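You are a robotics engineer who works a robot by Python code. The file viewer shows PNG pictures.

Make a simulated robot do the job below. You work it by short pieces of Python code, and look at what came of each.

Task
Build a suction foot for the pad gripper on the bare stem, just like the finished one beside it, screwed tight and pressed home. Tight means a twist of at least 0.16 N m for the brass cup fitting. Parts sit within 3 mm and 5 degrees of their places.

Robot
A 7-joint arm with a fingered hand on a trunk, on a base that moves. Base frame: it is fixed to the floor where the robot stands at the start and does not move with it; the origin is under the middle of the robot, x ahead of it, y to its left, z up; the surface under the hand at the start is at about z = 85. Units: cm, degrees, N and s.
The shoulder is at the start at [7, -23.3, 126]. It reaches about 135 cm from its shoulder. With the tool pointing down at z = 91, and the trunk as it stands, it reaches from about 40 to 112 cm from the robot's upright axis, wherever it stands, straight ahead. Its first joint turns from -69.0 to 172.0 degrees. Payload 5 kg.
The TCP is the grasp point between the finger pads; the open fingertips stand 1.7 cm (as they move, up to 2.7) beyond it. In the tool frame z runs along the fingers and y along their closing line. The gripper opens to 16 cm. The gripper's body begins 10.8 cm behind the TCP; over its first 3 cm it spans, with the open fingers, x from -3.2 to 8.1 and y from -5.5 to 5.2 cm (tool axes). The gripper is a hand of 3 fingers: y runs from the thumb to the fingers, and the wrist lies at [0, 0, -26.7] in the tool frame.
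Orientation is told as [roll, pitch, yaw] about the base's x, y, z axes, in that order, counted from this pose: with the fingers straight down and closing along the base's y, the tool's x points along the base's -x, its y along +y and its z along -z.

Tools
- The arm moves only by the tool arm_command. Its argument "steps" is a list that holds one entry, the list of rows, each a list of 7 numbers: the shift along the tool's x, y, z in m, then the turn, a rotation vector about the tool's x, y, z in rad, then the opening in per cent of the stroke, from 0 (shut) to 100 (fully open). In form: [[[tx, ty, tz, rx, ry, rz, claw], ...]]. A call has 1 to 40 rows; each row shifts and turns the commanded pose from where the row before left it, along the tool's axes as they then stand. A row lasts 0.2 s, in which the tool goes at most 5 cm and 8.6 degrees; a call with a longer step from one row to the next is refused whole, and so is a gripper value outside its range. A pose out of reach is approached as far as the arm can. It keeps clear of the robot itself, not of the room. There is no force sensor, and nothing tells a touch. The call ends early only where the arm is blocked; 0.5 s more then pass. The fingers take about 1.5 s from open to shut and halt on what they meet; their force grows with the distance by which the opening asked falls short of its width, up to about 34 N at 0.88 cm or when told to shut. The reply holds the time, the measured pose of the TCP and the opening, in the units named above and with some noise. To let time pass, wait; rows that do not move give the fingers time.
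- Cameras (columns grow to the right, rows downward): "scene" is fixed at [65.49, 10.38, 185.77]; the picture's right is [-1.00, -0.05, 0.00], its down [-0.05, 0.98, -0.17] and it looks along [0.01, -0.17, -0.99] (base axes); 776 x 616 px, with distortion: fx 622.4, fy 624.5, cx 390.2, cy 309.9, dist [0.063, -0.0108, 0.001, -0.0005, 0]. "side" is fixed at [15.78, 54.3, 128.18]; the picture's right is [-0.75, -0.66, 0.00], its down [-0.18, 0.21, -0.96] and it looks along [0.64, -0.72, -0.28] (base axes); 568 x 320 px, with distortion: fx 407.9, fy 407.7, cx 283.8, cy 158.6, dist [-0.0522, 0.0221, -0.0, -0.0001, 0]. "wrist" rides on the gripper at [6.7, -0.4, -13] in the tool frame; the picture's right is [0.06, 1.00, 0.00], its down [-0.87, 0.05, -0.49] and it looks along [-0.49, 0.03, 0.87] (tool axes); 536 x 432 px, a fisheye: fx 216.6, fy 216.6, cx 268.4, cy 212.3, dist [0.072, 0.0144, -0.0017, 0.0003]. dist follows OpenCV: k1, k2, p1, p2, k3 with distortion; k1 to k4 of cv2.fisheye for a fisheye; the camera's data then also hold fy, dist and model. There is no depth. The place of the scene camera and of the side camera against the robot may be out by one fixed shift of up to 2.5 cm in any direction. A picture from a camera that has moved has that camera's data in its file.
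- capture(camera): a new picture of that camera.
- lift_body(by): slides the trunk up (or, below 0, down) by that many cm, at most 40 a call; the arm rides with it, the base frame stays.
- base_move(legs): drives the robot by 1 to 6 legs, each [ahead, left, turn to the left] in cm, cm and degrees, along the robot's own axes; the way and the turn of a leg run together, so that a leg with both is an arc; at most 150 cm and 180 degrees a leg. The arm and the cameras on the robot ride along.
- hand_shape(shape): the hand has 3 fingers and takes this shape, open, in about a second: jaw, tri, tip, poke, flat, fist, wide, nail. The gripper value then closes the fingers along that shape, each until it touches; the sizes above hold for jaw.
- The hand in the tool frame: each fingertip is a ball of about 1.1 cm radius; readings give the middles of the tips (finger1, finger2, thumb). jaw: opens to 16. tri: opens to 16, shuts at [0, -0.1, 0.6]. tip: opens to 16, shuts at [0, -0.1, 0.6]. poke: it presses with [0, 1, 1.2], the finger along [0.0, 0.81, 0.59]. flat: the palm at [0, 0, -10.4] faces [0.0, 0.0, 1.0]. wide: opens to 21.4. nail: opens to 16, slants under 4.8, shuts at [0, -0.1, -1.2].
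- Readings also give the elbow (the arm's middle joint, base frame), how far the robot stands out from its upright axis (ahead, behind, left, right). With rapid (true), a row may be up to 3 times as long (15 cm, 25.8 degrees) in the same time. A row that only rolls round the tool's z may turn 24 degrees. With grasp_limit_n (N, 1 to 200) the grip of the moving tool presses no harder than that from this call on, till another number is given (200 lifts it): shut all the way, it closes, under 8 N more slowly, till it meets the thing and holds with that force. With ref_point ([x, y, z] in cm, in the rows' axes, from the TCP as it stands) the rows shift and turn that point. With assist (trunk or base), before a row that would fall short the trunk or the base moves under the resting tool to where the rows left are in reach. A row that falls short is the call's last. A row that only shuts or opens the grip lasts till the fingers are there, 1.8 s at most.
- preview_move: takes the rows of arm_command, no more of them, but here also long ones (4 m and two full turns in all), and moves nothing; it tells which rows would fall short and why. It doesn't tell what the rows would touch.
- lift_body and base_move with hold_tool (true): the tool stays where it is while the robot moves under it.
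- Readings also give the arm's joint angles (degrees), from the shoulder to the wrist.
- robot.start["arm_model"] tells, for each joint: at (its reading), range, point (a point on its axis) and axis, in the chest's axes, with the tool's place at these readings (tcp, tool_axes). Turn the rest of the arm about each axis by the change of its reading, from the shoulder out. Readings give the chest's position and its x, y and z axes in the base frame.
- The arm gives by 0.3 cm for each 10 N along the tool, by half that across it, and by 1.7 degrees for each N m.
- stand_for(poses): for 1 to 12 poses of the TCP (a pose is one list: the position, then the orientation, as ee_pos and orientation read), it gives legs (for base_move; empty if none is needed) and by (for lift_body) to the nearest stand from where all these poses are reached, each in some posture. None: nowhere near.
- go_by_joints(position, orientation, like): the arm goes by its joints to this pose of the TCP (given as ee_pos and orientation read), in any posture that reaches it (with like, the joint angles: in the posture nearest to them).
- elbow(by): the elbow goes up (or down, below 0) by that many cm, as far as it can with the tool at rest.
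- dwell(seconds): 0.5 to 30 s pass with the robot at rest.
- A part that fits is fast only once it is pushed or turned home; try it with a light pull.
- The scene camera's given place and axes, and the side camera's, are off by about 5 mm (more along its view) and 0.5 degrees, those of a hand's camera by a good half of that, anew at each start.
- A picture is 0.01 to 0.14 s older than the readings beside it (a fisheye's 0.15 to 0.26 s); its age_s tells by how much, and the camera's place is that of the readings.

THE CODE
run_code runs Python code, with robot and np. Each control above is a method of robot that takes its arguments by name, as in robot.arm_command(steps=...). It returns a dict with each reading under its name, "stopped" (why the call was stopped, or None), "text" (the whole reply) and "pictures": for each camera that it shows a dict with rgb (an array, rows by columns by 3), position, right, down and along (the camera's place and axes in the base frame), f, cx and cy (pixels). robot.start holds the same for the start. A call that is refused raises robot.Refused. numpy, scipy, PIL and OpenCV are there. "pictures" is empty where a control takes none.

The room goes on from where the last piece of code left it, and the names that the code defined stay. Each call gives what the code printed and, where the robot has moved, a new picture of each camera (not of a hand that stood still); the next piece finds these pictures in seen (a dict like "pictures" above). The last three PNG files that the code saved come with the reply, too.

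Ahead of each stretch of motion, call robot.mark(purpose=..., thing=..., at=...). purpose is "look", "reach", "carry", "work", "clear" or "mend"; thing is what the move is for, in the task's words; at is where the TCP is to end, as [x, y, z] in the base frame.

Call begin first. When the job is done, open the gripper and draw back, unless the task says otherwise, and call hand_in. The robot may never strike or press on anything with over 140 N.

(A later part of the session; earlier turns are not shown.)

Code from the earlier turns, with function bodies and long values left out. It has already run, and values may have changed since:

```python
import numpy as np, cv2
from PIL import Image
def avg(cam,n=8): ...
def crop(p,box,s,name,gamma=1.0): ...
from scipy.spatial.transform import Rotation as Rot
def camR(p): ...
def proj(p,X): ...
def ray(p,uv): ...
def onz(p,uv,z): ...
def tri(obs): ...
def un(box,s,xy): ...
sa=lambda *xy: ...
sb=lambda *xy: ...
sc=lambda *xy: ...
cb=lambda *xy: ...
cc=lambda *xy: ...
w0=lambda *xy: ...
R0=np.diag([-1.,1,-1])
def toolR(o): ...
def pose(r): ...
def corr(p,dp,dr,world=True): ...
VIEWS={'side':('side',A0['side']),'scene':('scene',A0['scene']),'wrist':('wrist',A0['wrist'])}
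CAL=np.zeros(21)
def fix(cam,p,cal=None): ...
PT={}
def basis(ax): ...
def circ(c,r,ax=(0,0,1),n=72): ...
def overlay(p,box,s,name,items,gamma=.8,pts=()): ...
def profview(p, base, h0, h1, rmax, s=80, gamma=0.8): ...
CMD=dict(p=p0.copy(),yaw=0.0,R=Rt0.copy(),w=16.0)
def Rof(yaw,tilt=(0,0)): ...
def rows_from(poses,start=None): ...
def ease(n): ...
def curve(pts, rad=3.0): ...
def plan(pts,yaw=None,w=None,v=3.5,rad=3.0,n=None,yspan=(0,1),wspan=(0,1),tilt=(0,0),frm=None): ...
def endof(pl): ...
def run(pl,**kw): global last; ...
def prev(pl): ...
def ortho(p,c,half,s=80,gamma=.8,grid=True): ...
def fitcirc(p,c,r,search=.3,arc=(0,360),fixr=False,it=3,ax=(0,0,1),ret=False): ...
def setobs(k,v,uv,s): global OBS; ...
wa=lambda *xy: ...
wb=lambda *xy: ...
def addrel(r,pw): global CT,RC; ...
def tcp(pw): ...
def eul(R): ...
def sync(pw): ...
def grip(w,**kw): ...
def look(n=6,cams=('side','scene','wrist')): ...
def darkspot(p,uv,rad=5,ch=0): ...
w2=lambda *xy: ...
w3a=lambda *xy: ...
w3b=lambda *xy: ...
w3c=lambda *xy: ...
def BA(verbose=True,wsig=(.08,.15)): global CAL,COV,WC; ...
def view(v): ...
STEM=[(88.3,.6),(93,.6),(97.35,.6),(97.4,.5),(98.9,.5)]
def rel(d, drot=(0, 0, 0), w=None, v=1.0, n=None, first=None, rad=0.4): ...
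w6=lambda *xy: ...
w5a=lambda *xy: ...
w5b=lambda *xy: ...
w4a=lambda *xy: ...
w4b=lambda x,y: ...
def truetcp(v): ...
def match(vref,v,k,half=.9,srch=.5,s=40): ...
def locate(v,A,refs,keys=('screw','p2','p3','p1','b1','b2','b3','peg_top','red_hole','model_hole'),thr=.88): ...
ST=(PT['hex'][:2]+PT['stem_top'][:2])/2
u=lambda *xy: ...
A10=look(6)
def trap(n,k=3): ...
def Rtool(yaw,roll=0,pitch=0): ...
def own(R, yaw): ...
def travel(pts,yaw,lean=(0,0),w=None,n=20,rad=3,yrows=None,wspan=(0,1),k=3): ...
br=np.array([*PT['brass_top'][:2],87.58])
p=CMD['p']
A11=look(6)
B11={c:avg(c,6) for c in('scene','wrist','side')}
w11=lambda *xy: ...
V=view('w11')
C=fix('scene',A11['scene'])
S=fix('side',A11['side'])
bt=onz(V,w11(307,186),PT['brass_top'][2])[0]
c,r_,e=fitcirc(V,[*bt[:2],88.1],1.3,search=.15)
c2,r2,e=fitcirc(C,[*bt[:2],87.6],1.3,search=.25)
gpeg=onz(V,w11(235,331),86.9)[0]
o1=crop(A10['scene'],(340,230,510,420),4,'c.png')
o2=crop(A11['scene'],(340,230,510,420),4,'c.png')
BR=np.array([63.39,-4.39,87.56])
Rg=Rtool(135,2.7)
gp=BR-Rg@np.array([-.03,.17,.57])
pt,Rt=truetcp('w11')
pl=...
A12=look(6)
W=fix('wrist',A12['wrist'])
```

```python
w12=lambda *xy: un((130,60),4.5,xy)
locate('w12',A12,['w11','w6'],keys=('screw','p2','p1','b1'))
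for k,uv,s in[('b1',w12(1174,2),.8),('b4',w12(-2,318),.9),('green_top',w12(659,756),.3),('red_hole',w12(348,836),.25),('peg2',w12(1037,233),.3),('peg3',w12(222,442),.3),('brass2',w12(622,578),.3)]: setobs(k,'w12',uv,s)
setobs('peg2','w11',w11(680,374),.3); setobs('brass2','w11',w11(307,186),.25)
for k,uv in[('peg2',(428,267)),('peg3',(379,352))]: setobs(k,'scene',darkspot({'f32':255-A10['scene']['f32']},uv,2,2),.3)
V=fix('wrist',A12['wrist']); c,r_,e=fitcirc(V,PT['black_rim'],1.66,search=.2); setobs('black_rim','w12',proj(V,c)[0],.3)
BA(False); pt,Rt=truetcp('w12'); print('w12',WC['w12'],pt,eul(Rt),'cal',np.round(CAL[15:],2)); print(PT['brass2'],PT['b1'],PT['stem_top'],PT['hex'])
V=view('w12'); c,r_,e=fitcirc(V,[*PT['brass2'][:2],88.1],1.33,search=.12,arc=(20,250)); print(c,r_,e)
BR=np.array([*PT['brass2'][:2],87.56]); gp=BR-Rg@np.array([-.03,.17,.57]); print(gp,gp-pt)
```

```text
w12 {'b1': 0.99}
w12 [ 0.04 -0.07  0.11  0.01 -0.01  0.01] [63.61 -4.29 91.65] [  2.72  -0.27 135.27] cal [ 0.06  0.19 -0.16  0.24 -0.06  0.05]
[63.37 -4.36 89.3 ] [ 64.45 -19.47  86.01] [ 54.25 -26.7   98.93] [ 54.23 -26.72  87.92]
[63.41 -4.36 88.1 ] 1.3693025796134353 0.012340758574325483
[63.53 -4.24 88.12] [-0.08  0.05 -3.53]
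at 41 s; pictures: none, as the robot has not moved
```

```python
r=run(rel((-.07,.05,-3.5),(0.0,0,0),first=(-.07,.05,-1.0),v=1.2))
B13=look(4,('wrist',))
d=np.abs(ortho(fix('wrist',B13['wrist']),[*BR[:2],88.1],1.2,30,.8,False).astype(float).mean((0,1))); print('colour under the hand',d)
if d[0]-d[2]>45:
    r=grip(0,grasp_limit_n=10)
A13=look(6)
o1=crop(B13['wrist'],(210,135,335,250),6,'a.png',.55); o2=crop(A13['wrist'],(210,135,335,250),6,'a.png',.55)
Image.fromarray(np.clip(np.hstack([o1,o2]),0,255).astype(np.uint8)).save('a.png')
S=fix('side',A13['side'])
Image.fromarray(profview(S,BR,85,94,5.5,85,.7)).save('b.png')
```

```text
t 42.7 stopped None | cmd [63.48 -4.22 88.  ] yaw 135.0 w 3.40 | ee [63.61, -4.23, 88.18] [2.6, -0.1, 135.4] w 3.46 
  tips [[1.5, 2.83, 0.59], [-1.49, 2.81, 0.58], [0.03, -2.74, 0.55]] j [113.4, 20.1, -122.7, 117.1, -60.9, 10.8, -42.5]
tcp by camera [63.49 -4.22 88.15] [  2.6   -0.18 135.3 ]
colour under the hand [126.   100.39  41.48]
t 44.1 stopped None | cmd [63.48 -4.22 88.  ] yaw 135.0 w 0.00 | ee [63.55, -4.33, 88.1] [2.5, -0.1, 135.3] w 1.93 
  tips [[1.51, 1.89, 0.59], [-1.55, 1.87, 0.62], [-0.04, -2.13, 0.4]] j [113.4, 20.2, -122.7, 117.1, -60.9, 10.8, -42.5]
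tcp by camera [63.54 -4.29 88.06] [  2.53  -0.1  135.23]
at 44 s; pictures: scene, wrist, side, a.png, b.png
```

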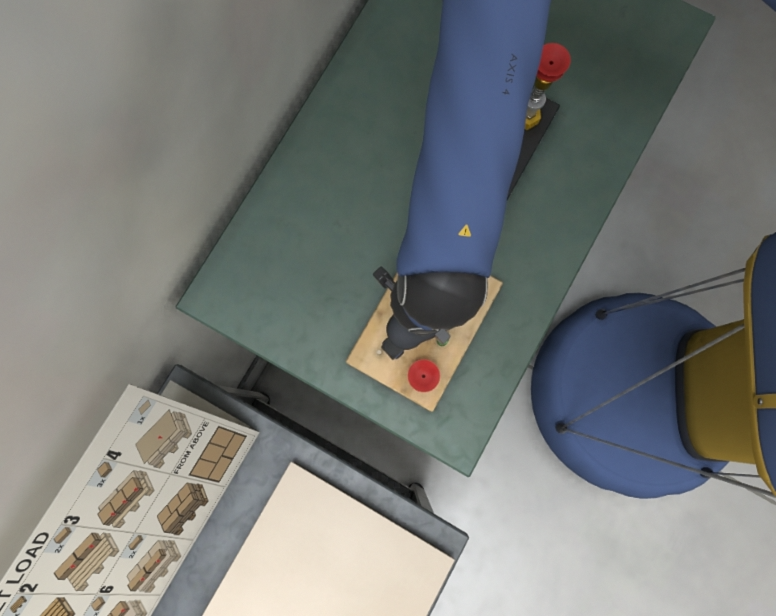

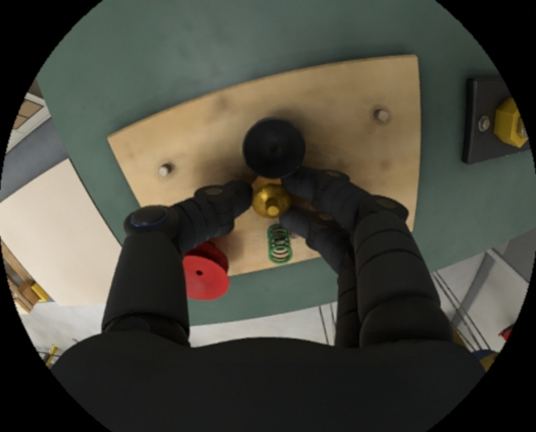

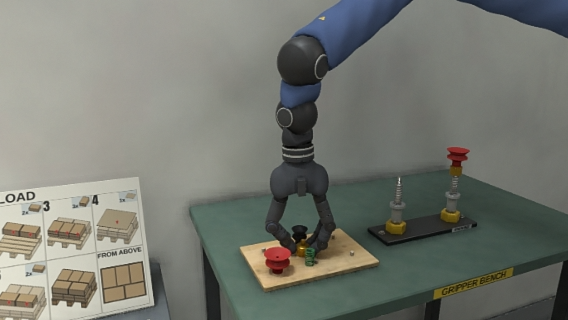

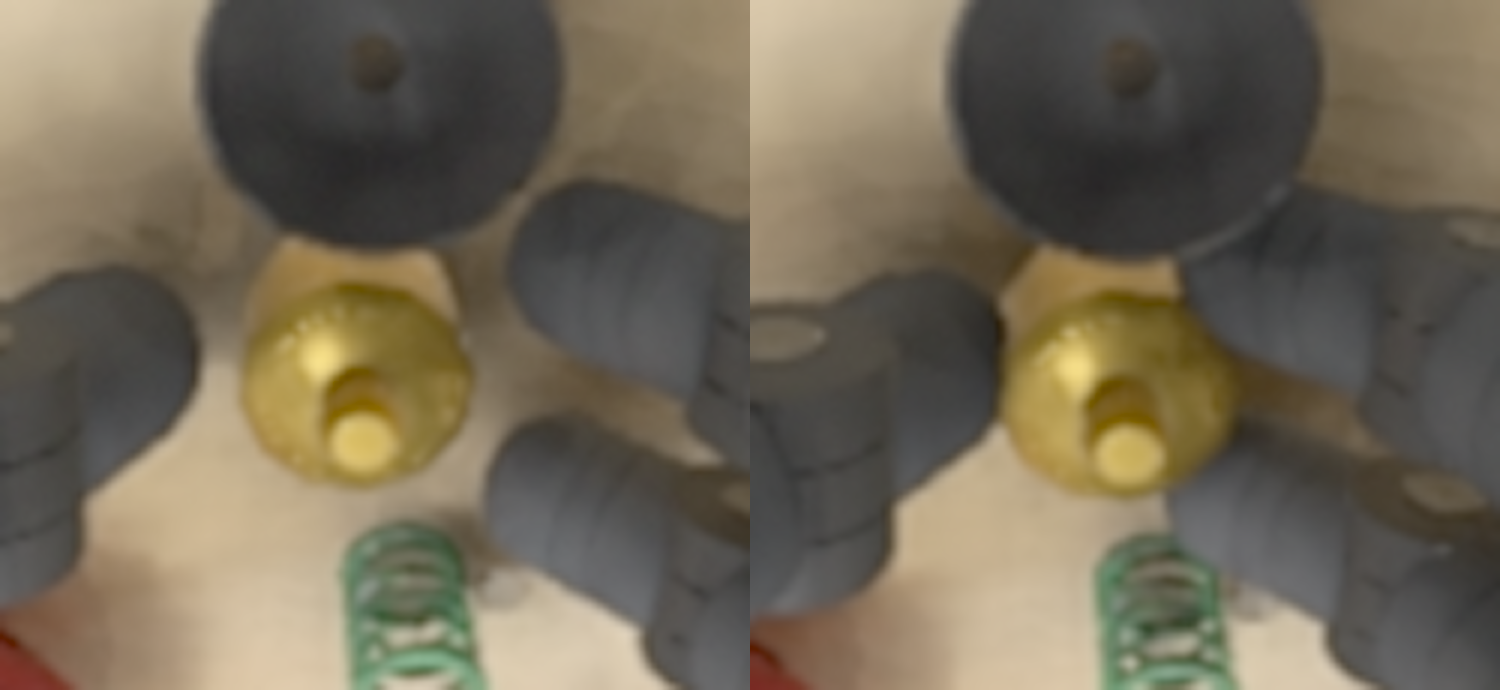

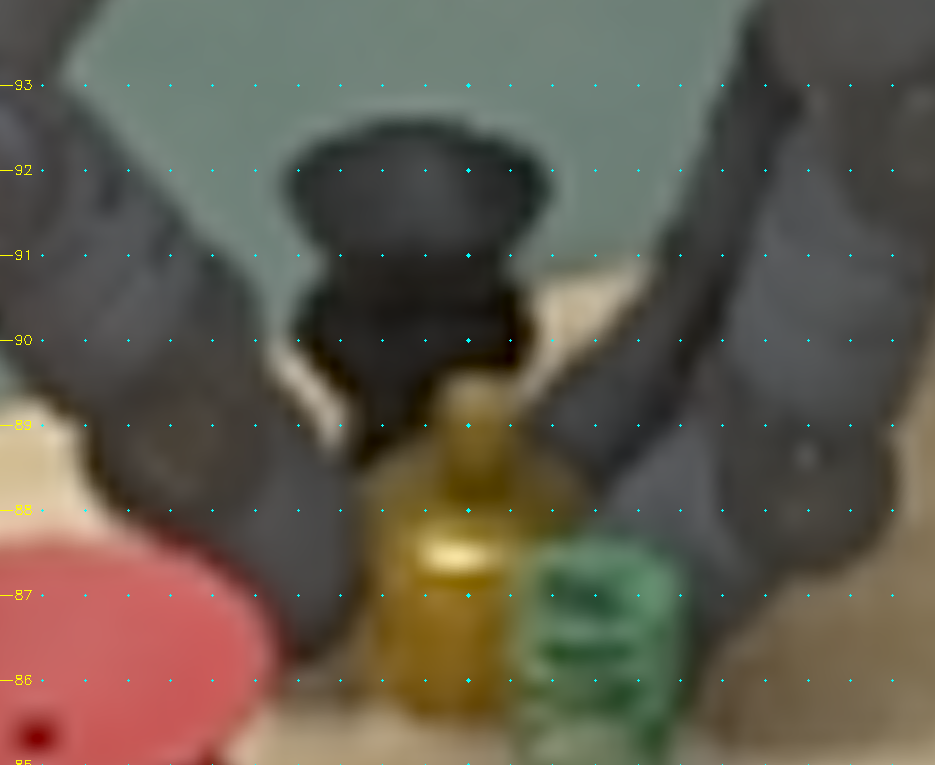

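```python
ST=(PT['hex'][:2]+PT['stem_top'][:2])/2
CMD.update(p=np.array([63.54,-4.26,88.12]),R=toolR([2.58,-.13,135.28]),yaw=135.28)
INH=np.array([-.03,.22,.57])
Rg=Rtool(240,2.9); hp=np.array([*ST,101.2])-Rg@INH; print(hp)
robot.mark(purpose='carry',thing='brass cup fitting onto the thread of the stem',at=[round(hp[0],1),round(hp[1],1),100.2])
p=CMD['p']
pl=travel([(p[0],p[1],96),(hp[0]+1,hp[1]+2.5,103.8),(hp[0],hp[1],103.6),hp],240,(2.9,0),n=23,yrows=(5,21),rad=2.5)
r=run(pl)
A14=look(8)
W=fix('wrist',A14['wrist']); S=fix('side',A14['side'])
crop(A14['wrist'],(225,130,320,240),10,'a.png',.55)
Image.fromarray(profview(S,(*ST,0),94,106,4.5,85,.8)).save('b.png')
```

```text
[ 54.04 -26.56 101.76]
max step cm 1.80 deg 8.06
t 49.2 stopped None | cmd [ 54.04 -26.56 101.76] yaw 240.0 w 0.00 | ee [53.97, -26.66, 101.74] [3.1, 0.0, -120.4] w 1.86 
  tips [[1.45, 1.67, 0.63], [-1.55, 1.87, 0.62], [-0.02, -1.99, 0.53]] j [134.6, 47.7, -127.8, 138.1, -68.9, 14.1, -155.9]
tcp by camera [ 53.86 -26.62 101.61] [   3.15   -0.05 -120.41]
at 49 s; pictures: scene, wrist, side, a.png, b.png
```

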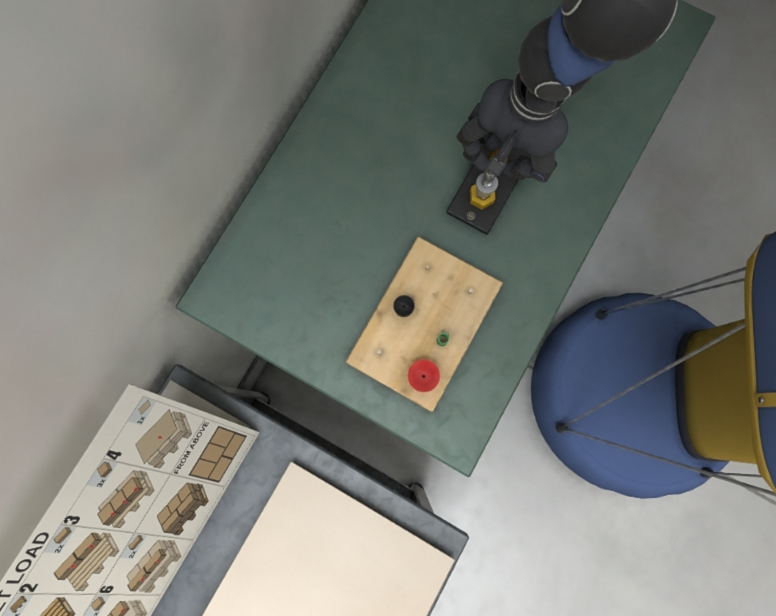

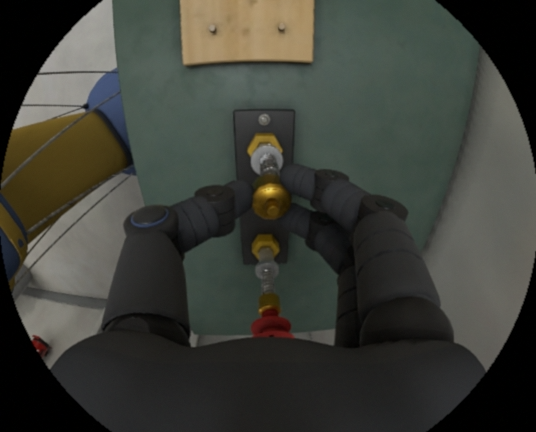

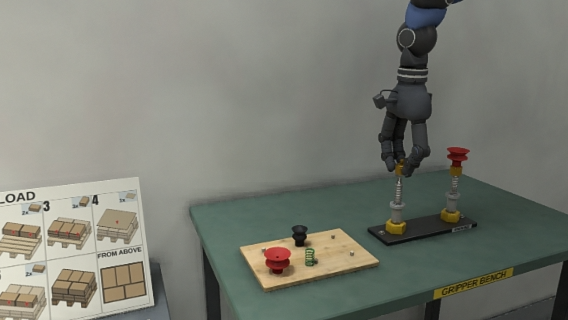

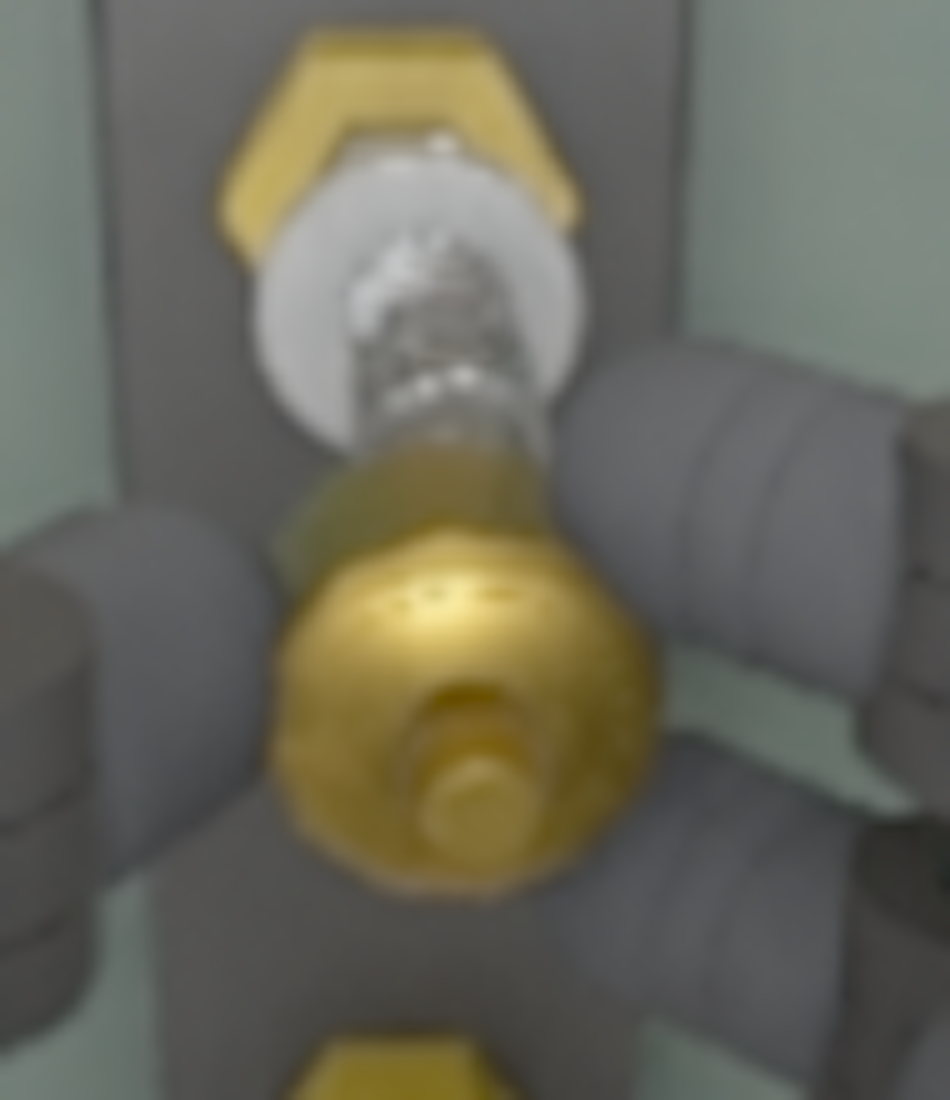

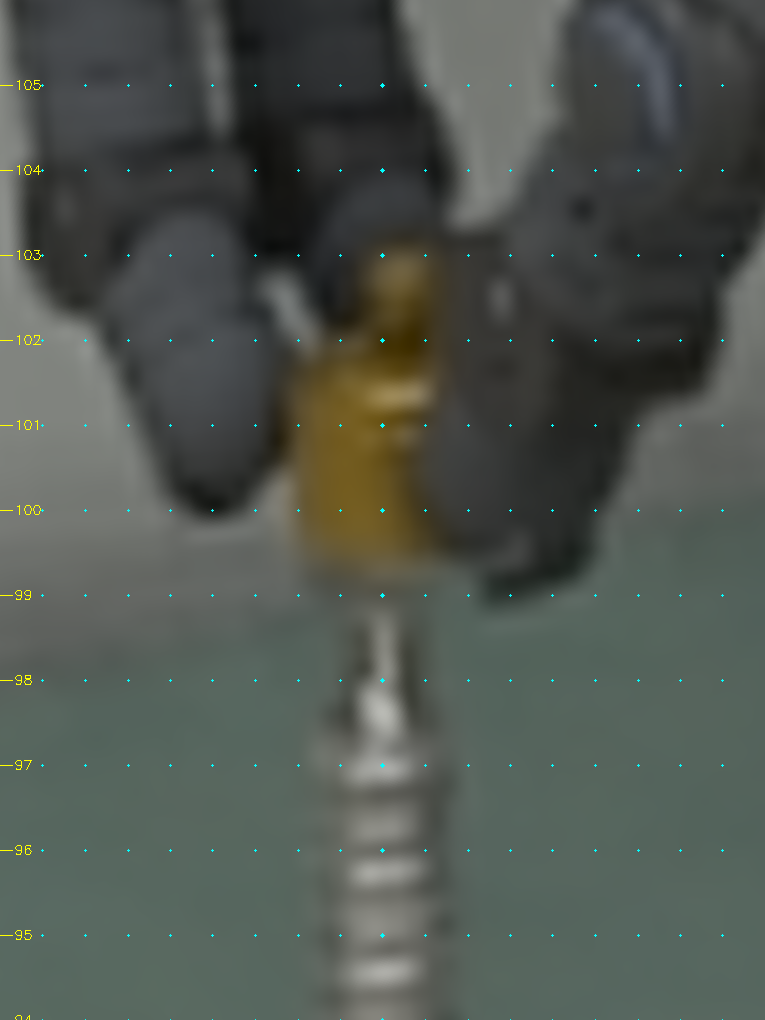

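```python
w14=lambda *xy: un((225,130),10,xy)
locate('w14',A14,['w11','w12','w6','w3'],keys=('screw','p1','p2','b1','b2','peg_top','peg2'))
setobs('hex','w14',w14(402,205),.4)
V=fix('wrist',A14['wrist']); c,r_,e=fitcirc(V,onz(V,w14(421,311),92.65)[0],1.7,search=.15,arc=(-50,170)); print(c,r_,e); setobs('flange','w14',proj(V,c)[0],.3)
BA(False); pt,Rt=truetcp('w14'); print('w14',WC['w14'],pt,eul(Rt),'cal',np.round(CAL[15:],2))
ST=(PT['hex'][:2]+PT['stem_top'][:2])/2; print(ST,PT['stem_top'],PT['flange'])
V=view('w14'); S=fix('side',A14['side'])
ztop=pt[2]+(88.1-88.12)
ct,rt,e=fitcirc(V,onz(V,w14(467,717),ztop)[0],1.35,search=.1,arc=[(130,310)]); print('body top',ct,rt,e,onz(V,w14(467,717),ztop))
cbarb=onz(V,w14(478,808),ztop+1.2)[0]; print('barb',cbarb)
BRS=[(-2.07,1.33),(0,1.33),(0,.45),(1.1,.45),(1.2,.36)]
c0=np.array([*cbarb[:2],ztop])
o1=overlay(V,(225,130,320,240),9,'a.png',[(c0,BRS),((*ST,0),[(92.65,1.7),(92.65,.87),(97.4,.87)])],.55)
# the same outline where the fitting stood free, as a check
locate('w13',dict(wrist=B13['wrist']),['w12'],keys=('screw','p1','p2','b1','peg2','peg3','red_hole')); BA(False)
o2=overlay(view('w13'),(225,130,320,240),9,'a.png',[([*PT['brass2'][:2],88.1],BRS)],.55)
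Image.fromarray(np.hstack([o2,o1])).save('a.png')
overlay(S,(385,150,415,195),20,'b.png',[(c0,BRS),((*ST,0),STEM)],.8)
print(truetcp('w13'))
```

```text
w14 {'screw': 0.92, 'p2': 0.94, 'b1': 0.94, 'b2': 0.99, 'peg_top': 0.93}
[ 54.27 -26.72  92.65] 1.6956795405756204 0.011867662401544354
w14 [-0.01 -0.01  0.01  0.02  0.08  0.04] [ 53.83 -26.63 101.63] [   3.06   -0.08 -120.42] cal [ 0.07  0.19 -0.16  0.26 -0.03  0.08]
[ 54.25 -26.7 ] [ 54.25 -26.7   98.92] [ 54.23 -26.72  92.69]
body top [ 53.92 -27.   101.61] 1.2531485701026506 0.011961697487291367 [[ 54.07 -26.87 101.61]]
barb [ 54.05 -26.91 102.81]
w13 {'b1': 1.0, 'peg2': 0.96, 'peg3': 0.99, 'red_hole': 0.99}
(array([63.54, -4.25, 88.26]), array([[ 0.71, -0.7 , -0.03],
       [-0.7 , -0.71, -0.03],
       [-0.  ,  0.05, -1.  ]]))
at 49 s; pictures: a.png, b.png
```

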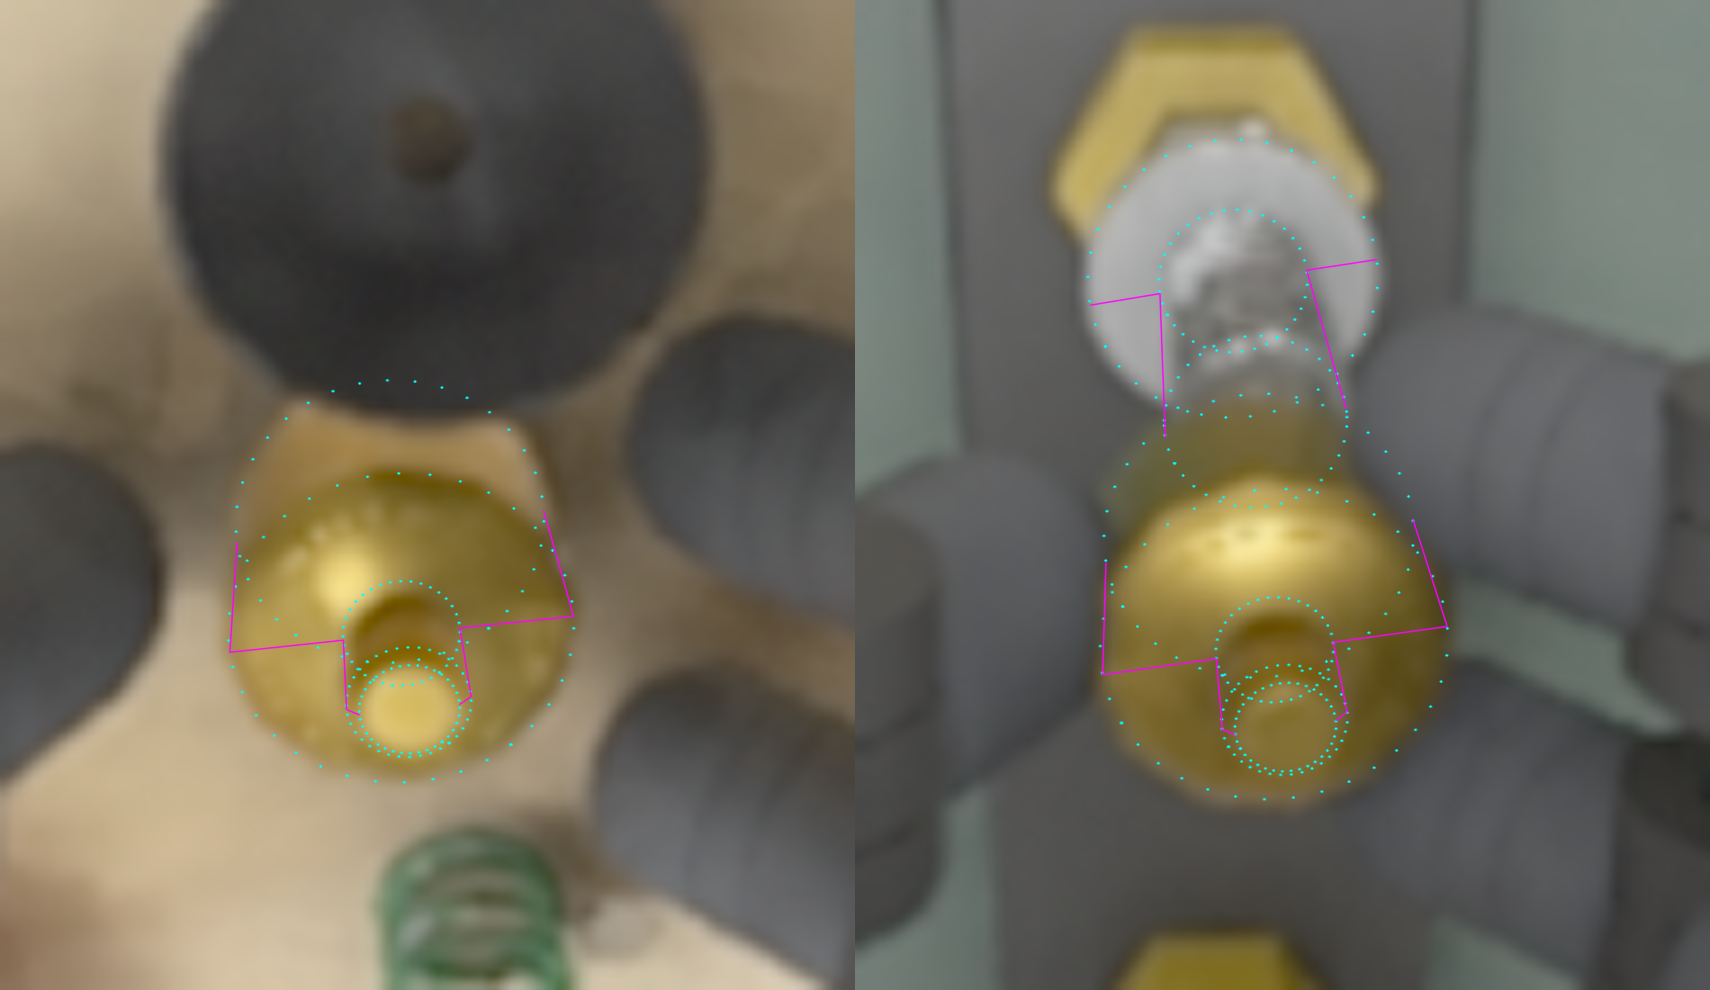

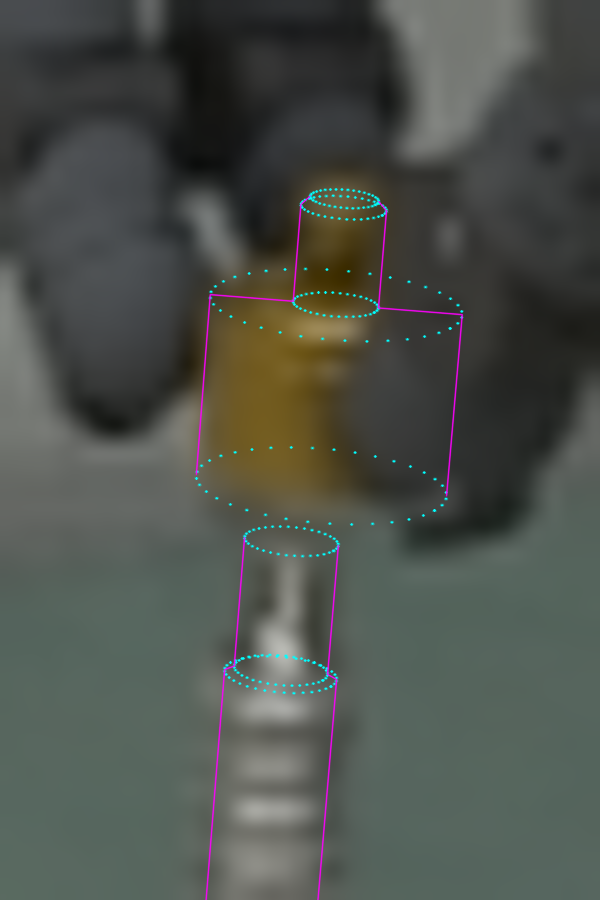

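```python
INH=Rt.T@(np.array([54.07,-26.89,pt[2]-.56])-pt); print('axis in tool',INH)
r=run(rel((.17,.19,-1.1),first=(.17,.19,-.3),v=.28,rad=.15))
A15=look(8)
def sidecmp(As,h0=95,h1=104,rm=2.6,s=90,name='b.png',model=True):
    ims=[profview(fix('side',A['side']),(*ST,0),h0,h1,rm,s,.7) for A in As]
    if model: ims.append(profview(view('side'),PT['model_rim'],h0,h1,rm,s,.7))
    Image.fromarray(np.hstack(ims)).save(name)
sidecmp([A14,A15])
def reloc(v,A,refs,keys=('screw','p1','p2','p3','b1','b2','peg_top','peg2','model_hole','hex','red_hole')):
    locate(v,A,refs,keys=keys); BA(False); p,R=truetcp(v); print(v,'true tcp',p,eul(R),'axis offset',(p+R@INH)[:2]-(PT['hex'][:2]+PT['stem_top'][:2])/2); return p,R
p15,R15=reloc('w15',A15,['w14'])
o1=crop(A14['wrist'],(225,130,320,240),8,'a.png',.55); o2=crop(A15['wrist'],(225,130,320,240),8,'a.png',.55)
Image.fromarray(np.clip(np.hstack([o1,o2]),0,255).astype(np.uint8)).save('a.png')
```

```text
axis in tool [-0.11  0.31  0.58]
t 50.8 stopped None | cmd [ 54.21 -26.37 100.66] yaw 240.0 w 0.00 | ee [54.22, -26.49, 100.64] [3.1, 0.0, -120.4] w 1.85 
  tips [[1.45, 1.67, 0.63], [-1.55, 1.87, 0.62], [-0.02, -1.99, 0.53]] j [133.2, 47.4, -128.0, 138.0, -68.5, 12.7, -155.7]
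tcp by camera [ 54.11 -26.5  100.57] [   3.16   -0.03 -120.36]
w15 {'screw': 0.98, 'p2': 0.98, 'b1': 1.0, 'b2': 1.0, 'peg_top': 0.99, 'hex': 0.92}
w15 true tcp [ 54.11 -26.43 100.53] [   3.08    0.05 -120.36] axis offset [0.13 0.03]
at 51 s; pictures: scene, wrist, side, b.png, a.png
```

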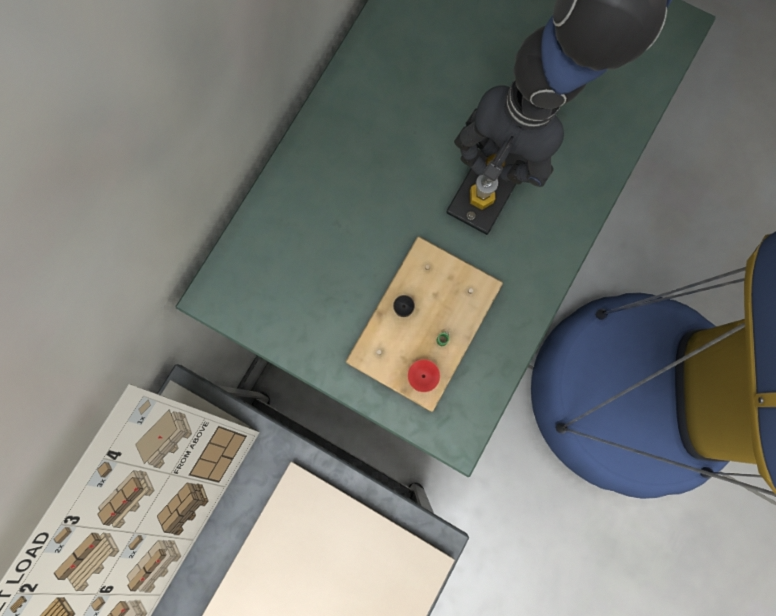

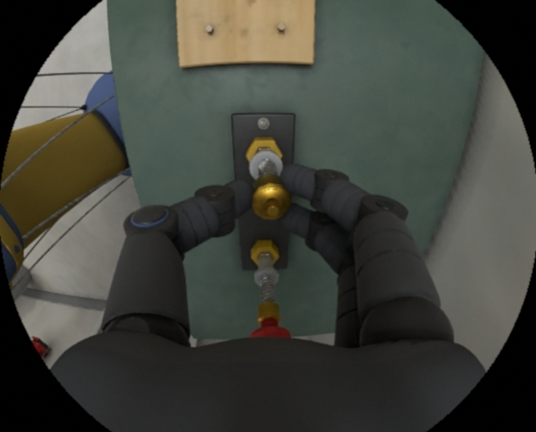

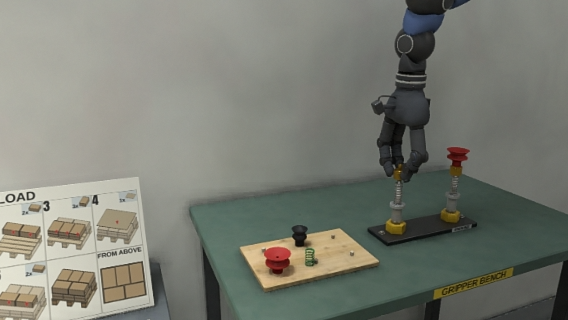

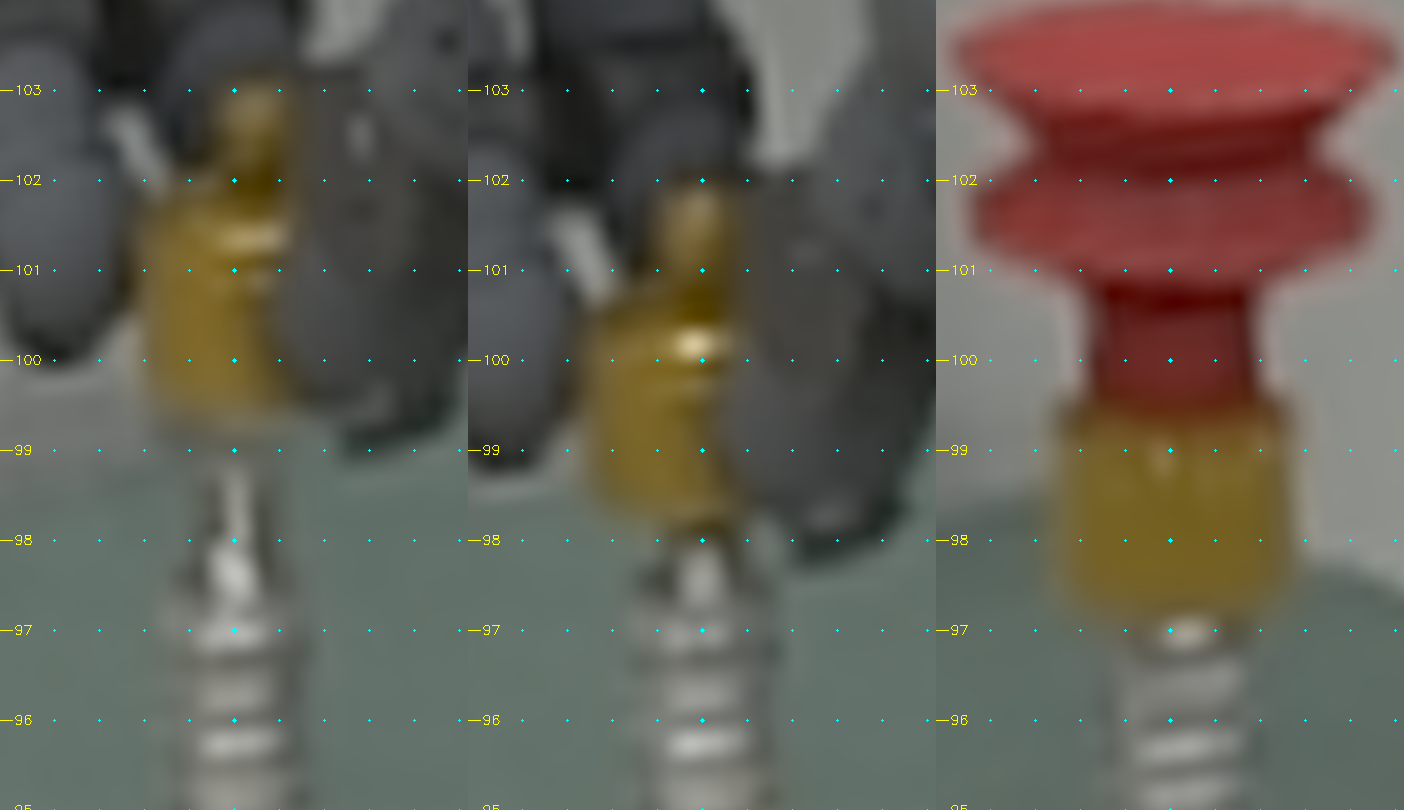

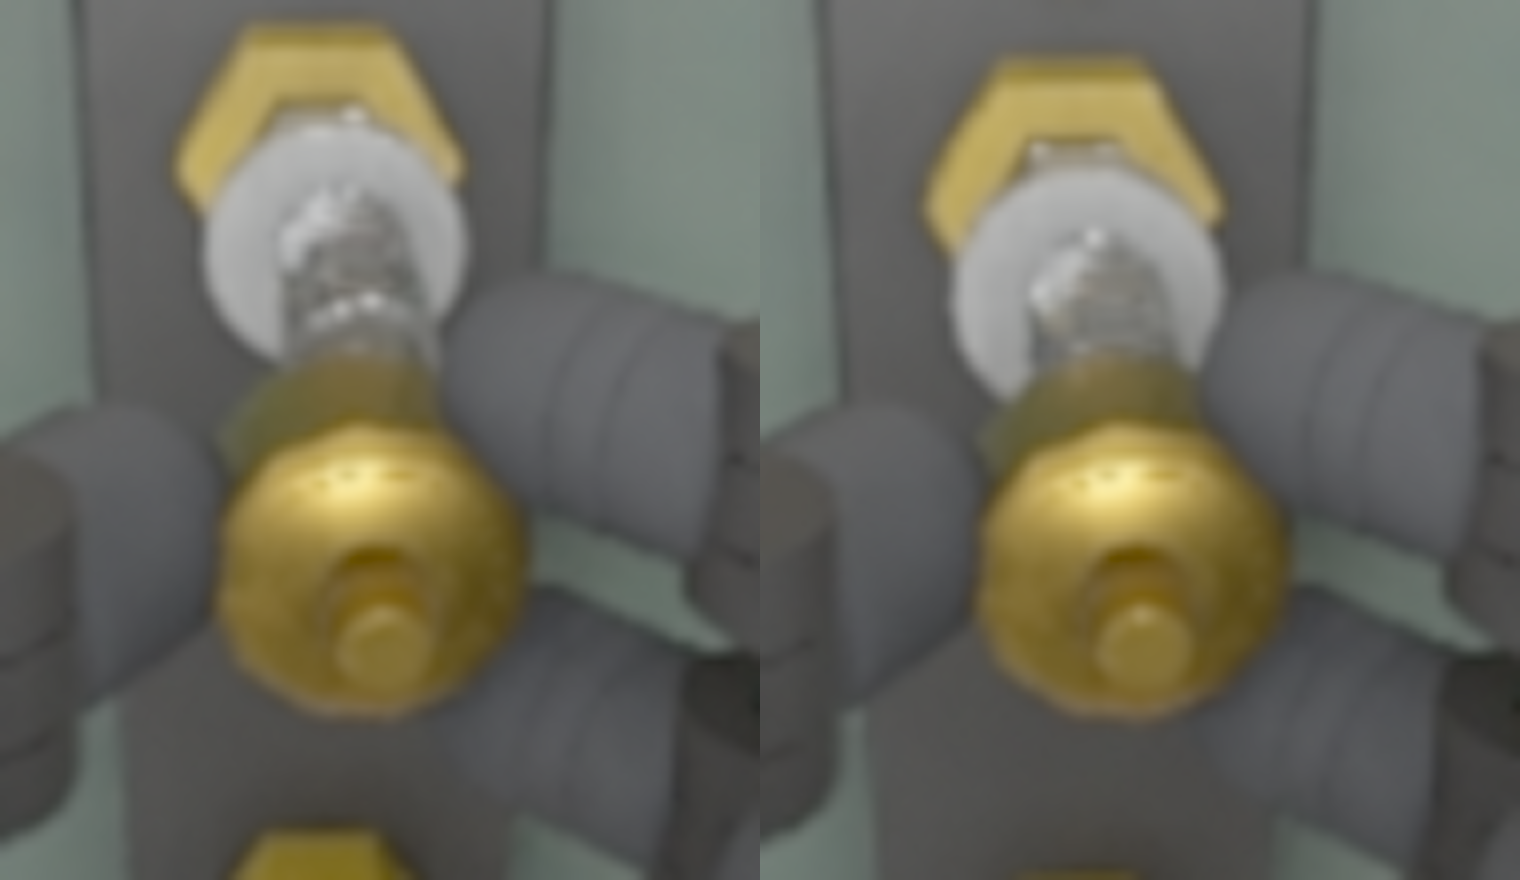

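```python
def shift(Pa,Pb,box,srch=12,up=8):
    # sub-pixel shift of the patch 'box' of Pa in Pb
    x0,y0,x1,y1=box; a=cv2.resize(Pa['f32'][y0:y1,x0:x1],None,fx=up,fy=up,interpolation=cv2.INTER_CUBIC); b=cv2.resize(Pb['f32'][y0-srch:y1+srch,x0-srch:x1+srch],None,fx=up,fy=up,interpolation=cv2.INTER_CUBIC)
    m=cv2.matchTemplate(b,a,cv2.TM_CCOEFF_NORMED); _,s,_,(x,y)=cv2.minMaxLoc(m); return np.array([x/up-srch,y/up-srch]),round(s,3)
r=run(rel((-.06,-.01,-.5),first=(-.06,-.01,-.15),v=.2,rad=.08))
A16=look(8)
sidecmp([A15,A16])
p16,R16=reloc('w16',A16,['w14','w15'])
print('fitting in the fingers',shift(A15['wrist'],A16['wrist'],(260,196,284,218),5))
print('fitting in side view px (4.5 px/cm)',shift(A14['side'],A15['side'],(396,161,404,174),9),shift(A14['side'],A16['side'],(396,161,404,174),12))
o1=crop(A15['wrist'],(225,130,320,240),8,'a.png',.55); o2=crop(A16['wrist'],(225,130,320,240),8,'a.png',.55)
Image.fromarray(np.clip(np.hstack([o1,o2]),0,255).astype(np.uint8)).save('a.png')
```

```text
t 51.8 stopped None | cmd [ 54.15 -26.38 100.16] yaw 240.0 w 0.00 | ee [53.96, -26.52, 100.23] [3.1, -0.1, -120.4] w 1.78 
  tips [[1.45, 1.67, 0.63], [-1.55, 1.87, 0.62], [-0.01, -2.06, 0.53]] j [132.7, 47.4, -128.0, 138.1, -68.3, 12.2, -155.6]
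tcp by camera [ 53.99 -26.48 100.15] [   3.06   -0.05 -120.3 ]
w16 {'screw': 0.99, 'p2': 0.97, 'b1': 1.0, 'b2': 1.0, 'peg_top': 0.99, 'hex': 0.93}
w16 true tcp [ 53.97 -26.48 100.14] [   3.02   -0.06 -120.31] axis offset [-0.01 -0.03]
fitting in the fingers (array([0., 0.]), 0.992)
fitting in side view px (4.5 px/cm) (array([-1.5 ,  5.12]), 0.912) (array([-1.5 ,  7.12]), 0.935)
at 52 s; pictures: scene, wrist, side, b.png, a.png
```

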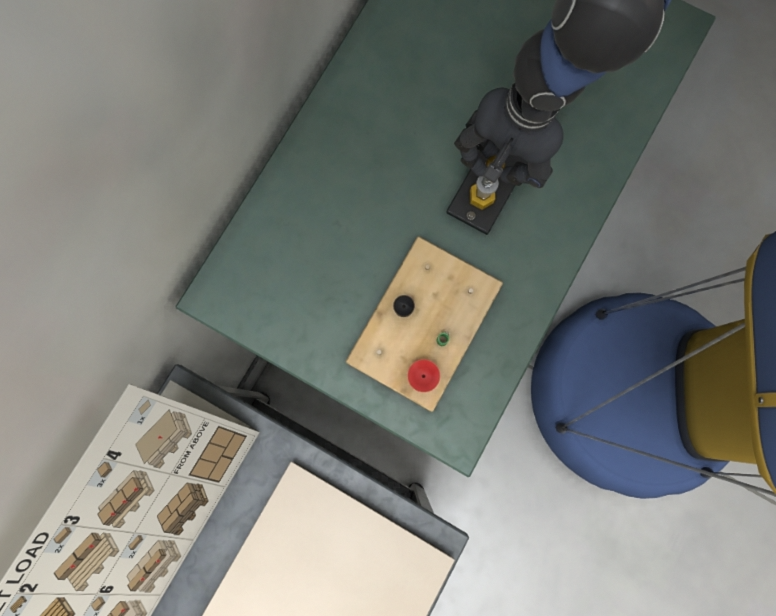

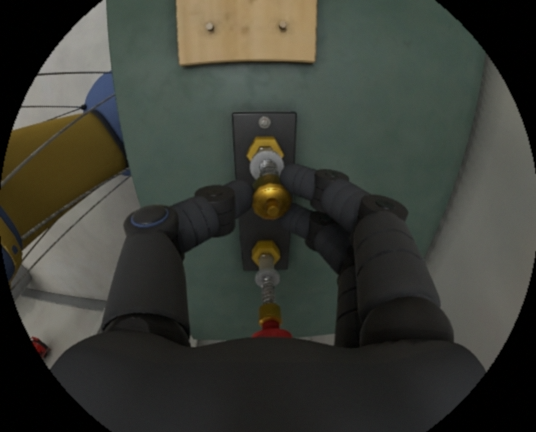

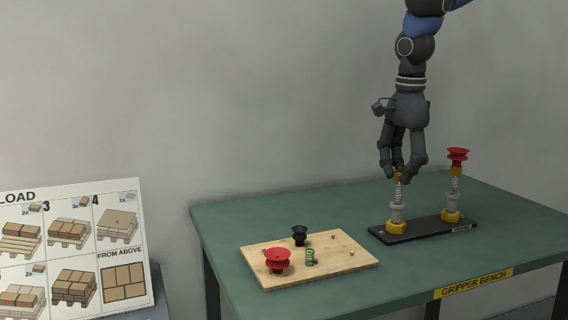

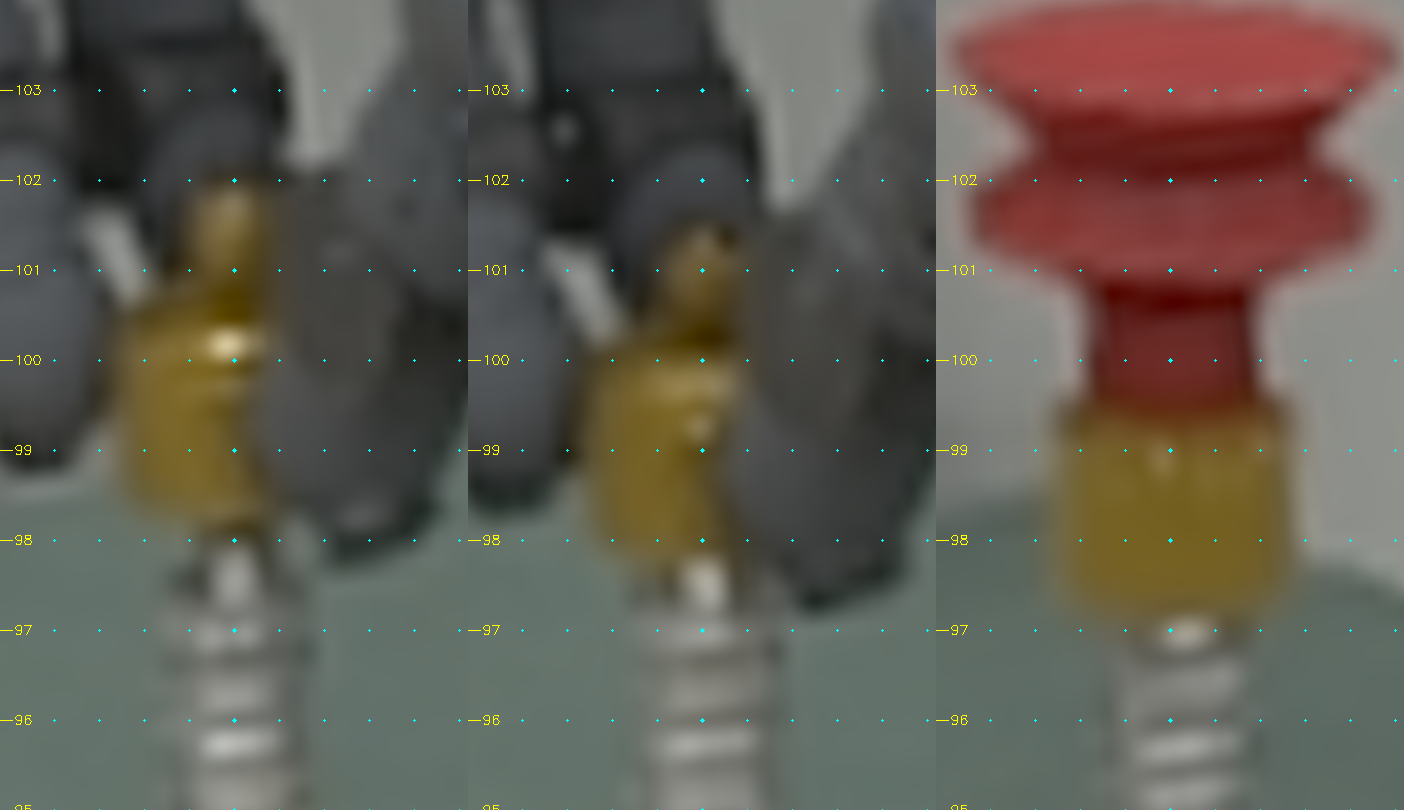

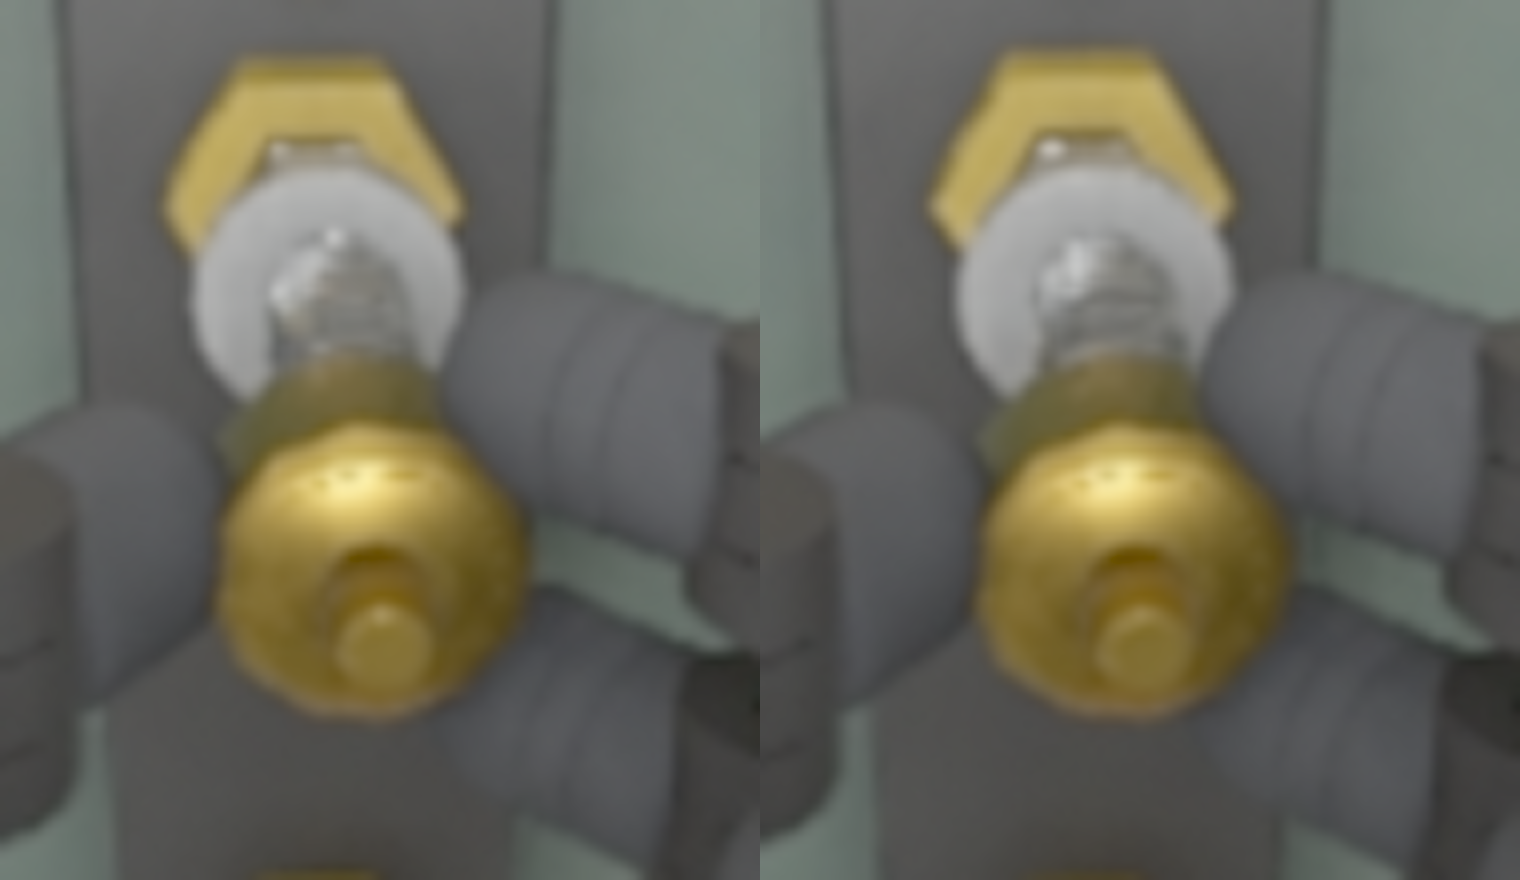

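```python
def screw(dyaw,dz=0,dxy=(0,0),w=None,step=8.4,k=2,n=None):
    f=CMD; w=f['w'] if w is None else w
    if n is None: n=int(np.ceil(abs(dyaw)/step))+k
    s=trap(n,min(k,max(0,(n-1)//2))); c=f['p']+f['R']@INH; out=[]
    for x in s:
        Q=Rot.from_euler('z',dyaw*x,degrees=True).as_matrix(); R=Q@f['R']
        out.append((c+x*np.array([dxy[0],dxy[1],dz])-R@INH,R,w,f['yaw']+dyaw*x))
    return out
robot.mark(purpose='work',thing='screw the brass cup fitting onto the stem',at=[54.2,-26.7,99.6])
r=run(screw(-120,-.22))
A17=look(8)
sidecmp([A16,A17])
p17,R17=reloc('w17',A17,['w14','w15','w12','w3'])
print('fitting in the fingers',shift(A15['wrist'],A17['wrist'],(260,196,284,218),5))
o1=crop(A16['wrist'],(225,130,320,240),8,'a.png',.55); o2=crop(A17['wrist'],(225,130,320,240),8,'a.png',.55)
Image.fromarray(np.clip(np.hstack([o1,o2]),0,255).astype(np.uint8)).save('a.png')
```

```text
t 55.5 stopped None | cmd [ 54.74 -26.56  99.94] yaw 120.0 w 0.00 | ee [54.62, -26.71, 99.88] [3.0, 0.2, 119.7] w 1.73 
  tips [[1.53, 1.73, 0.5], [-1.44, 1.89, 0.61], [-0.01, -2.06, 0.53]] j [130.0, 47.1, -126.3, 133.9, -70.6, 17.3, -39.1]
tcp by camera [ 54.73 -26.62 100.04] [  3.04   0.16 119.78]
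w17 {'screw': 0.92, 'b1': 0.97, 'b2': 0.99, 'model_hole': 0.99}
w17 true tcp [ 54.68 -26.56  99.91] [  3.01  -0.03 119.97] axis offset [0.11 0.09]
fitting in the fingers (array([0.  , 1.38]), 0.645)
at 56 s; pictures: scene, wrist, side, b.png, a.png
```

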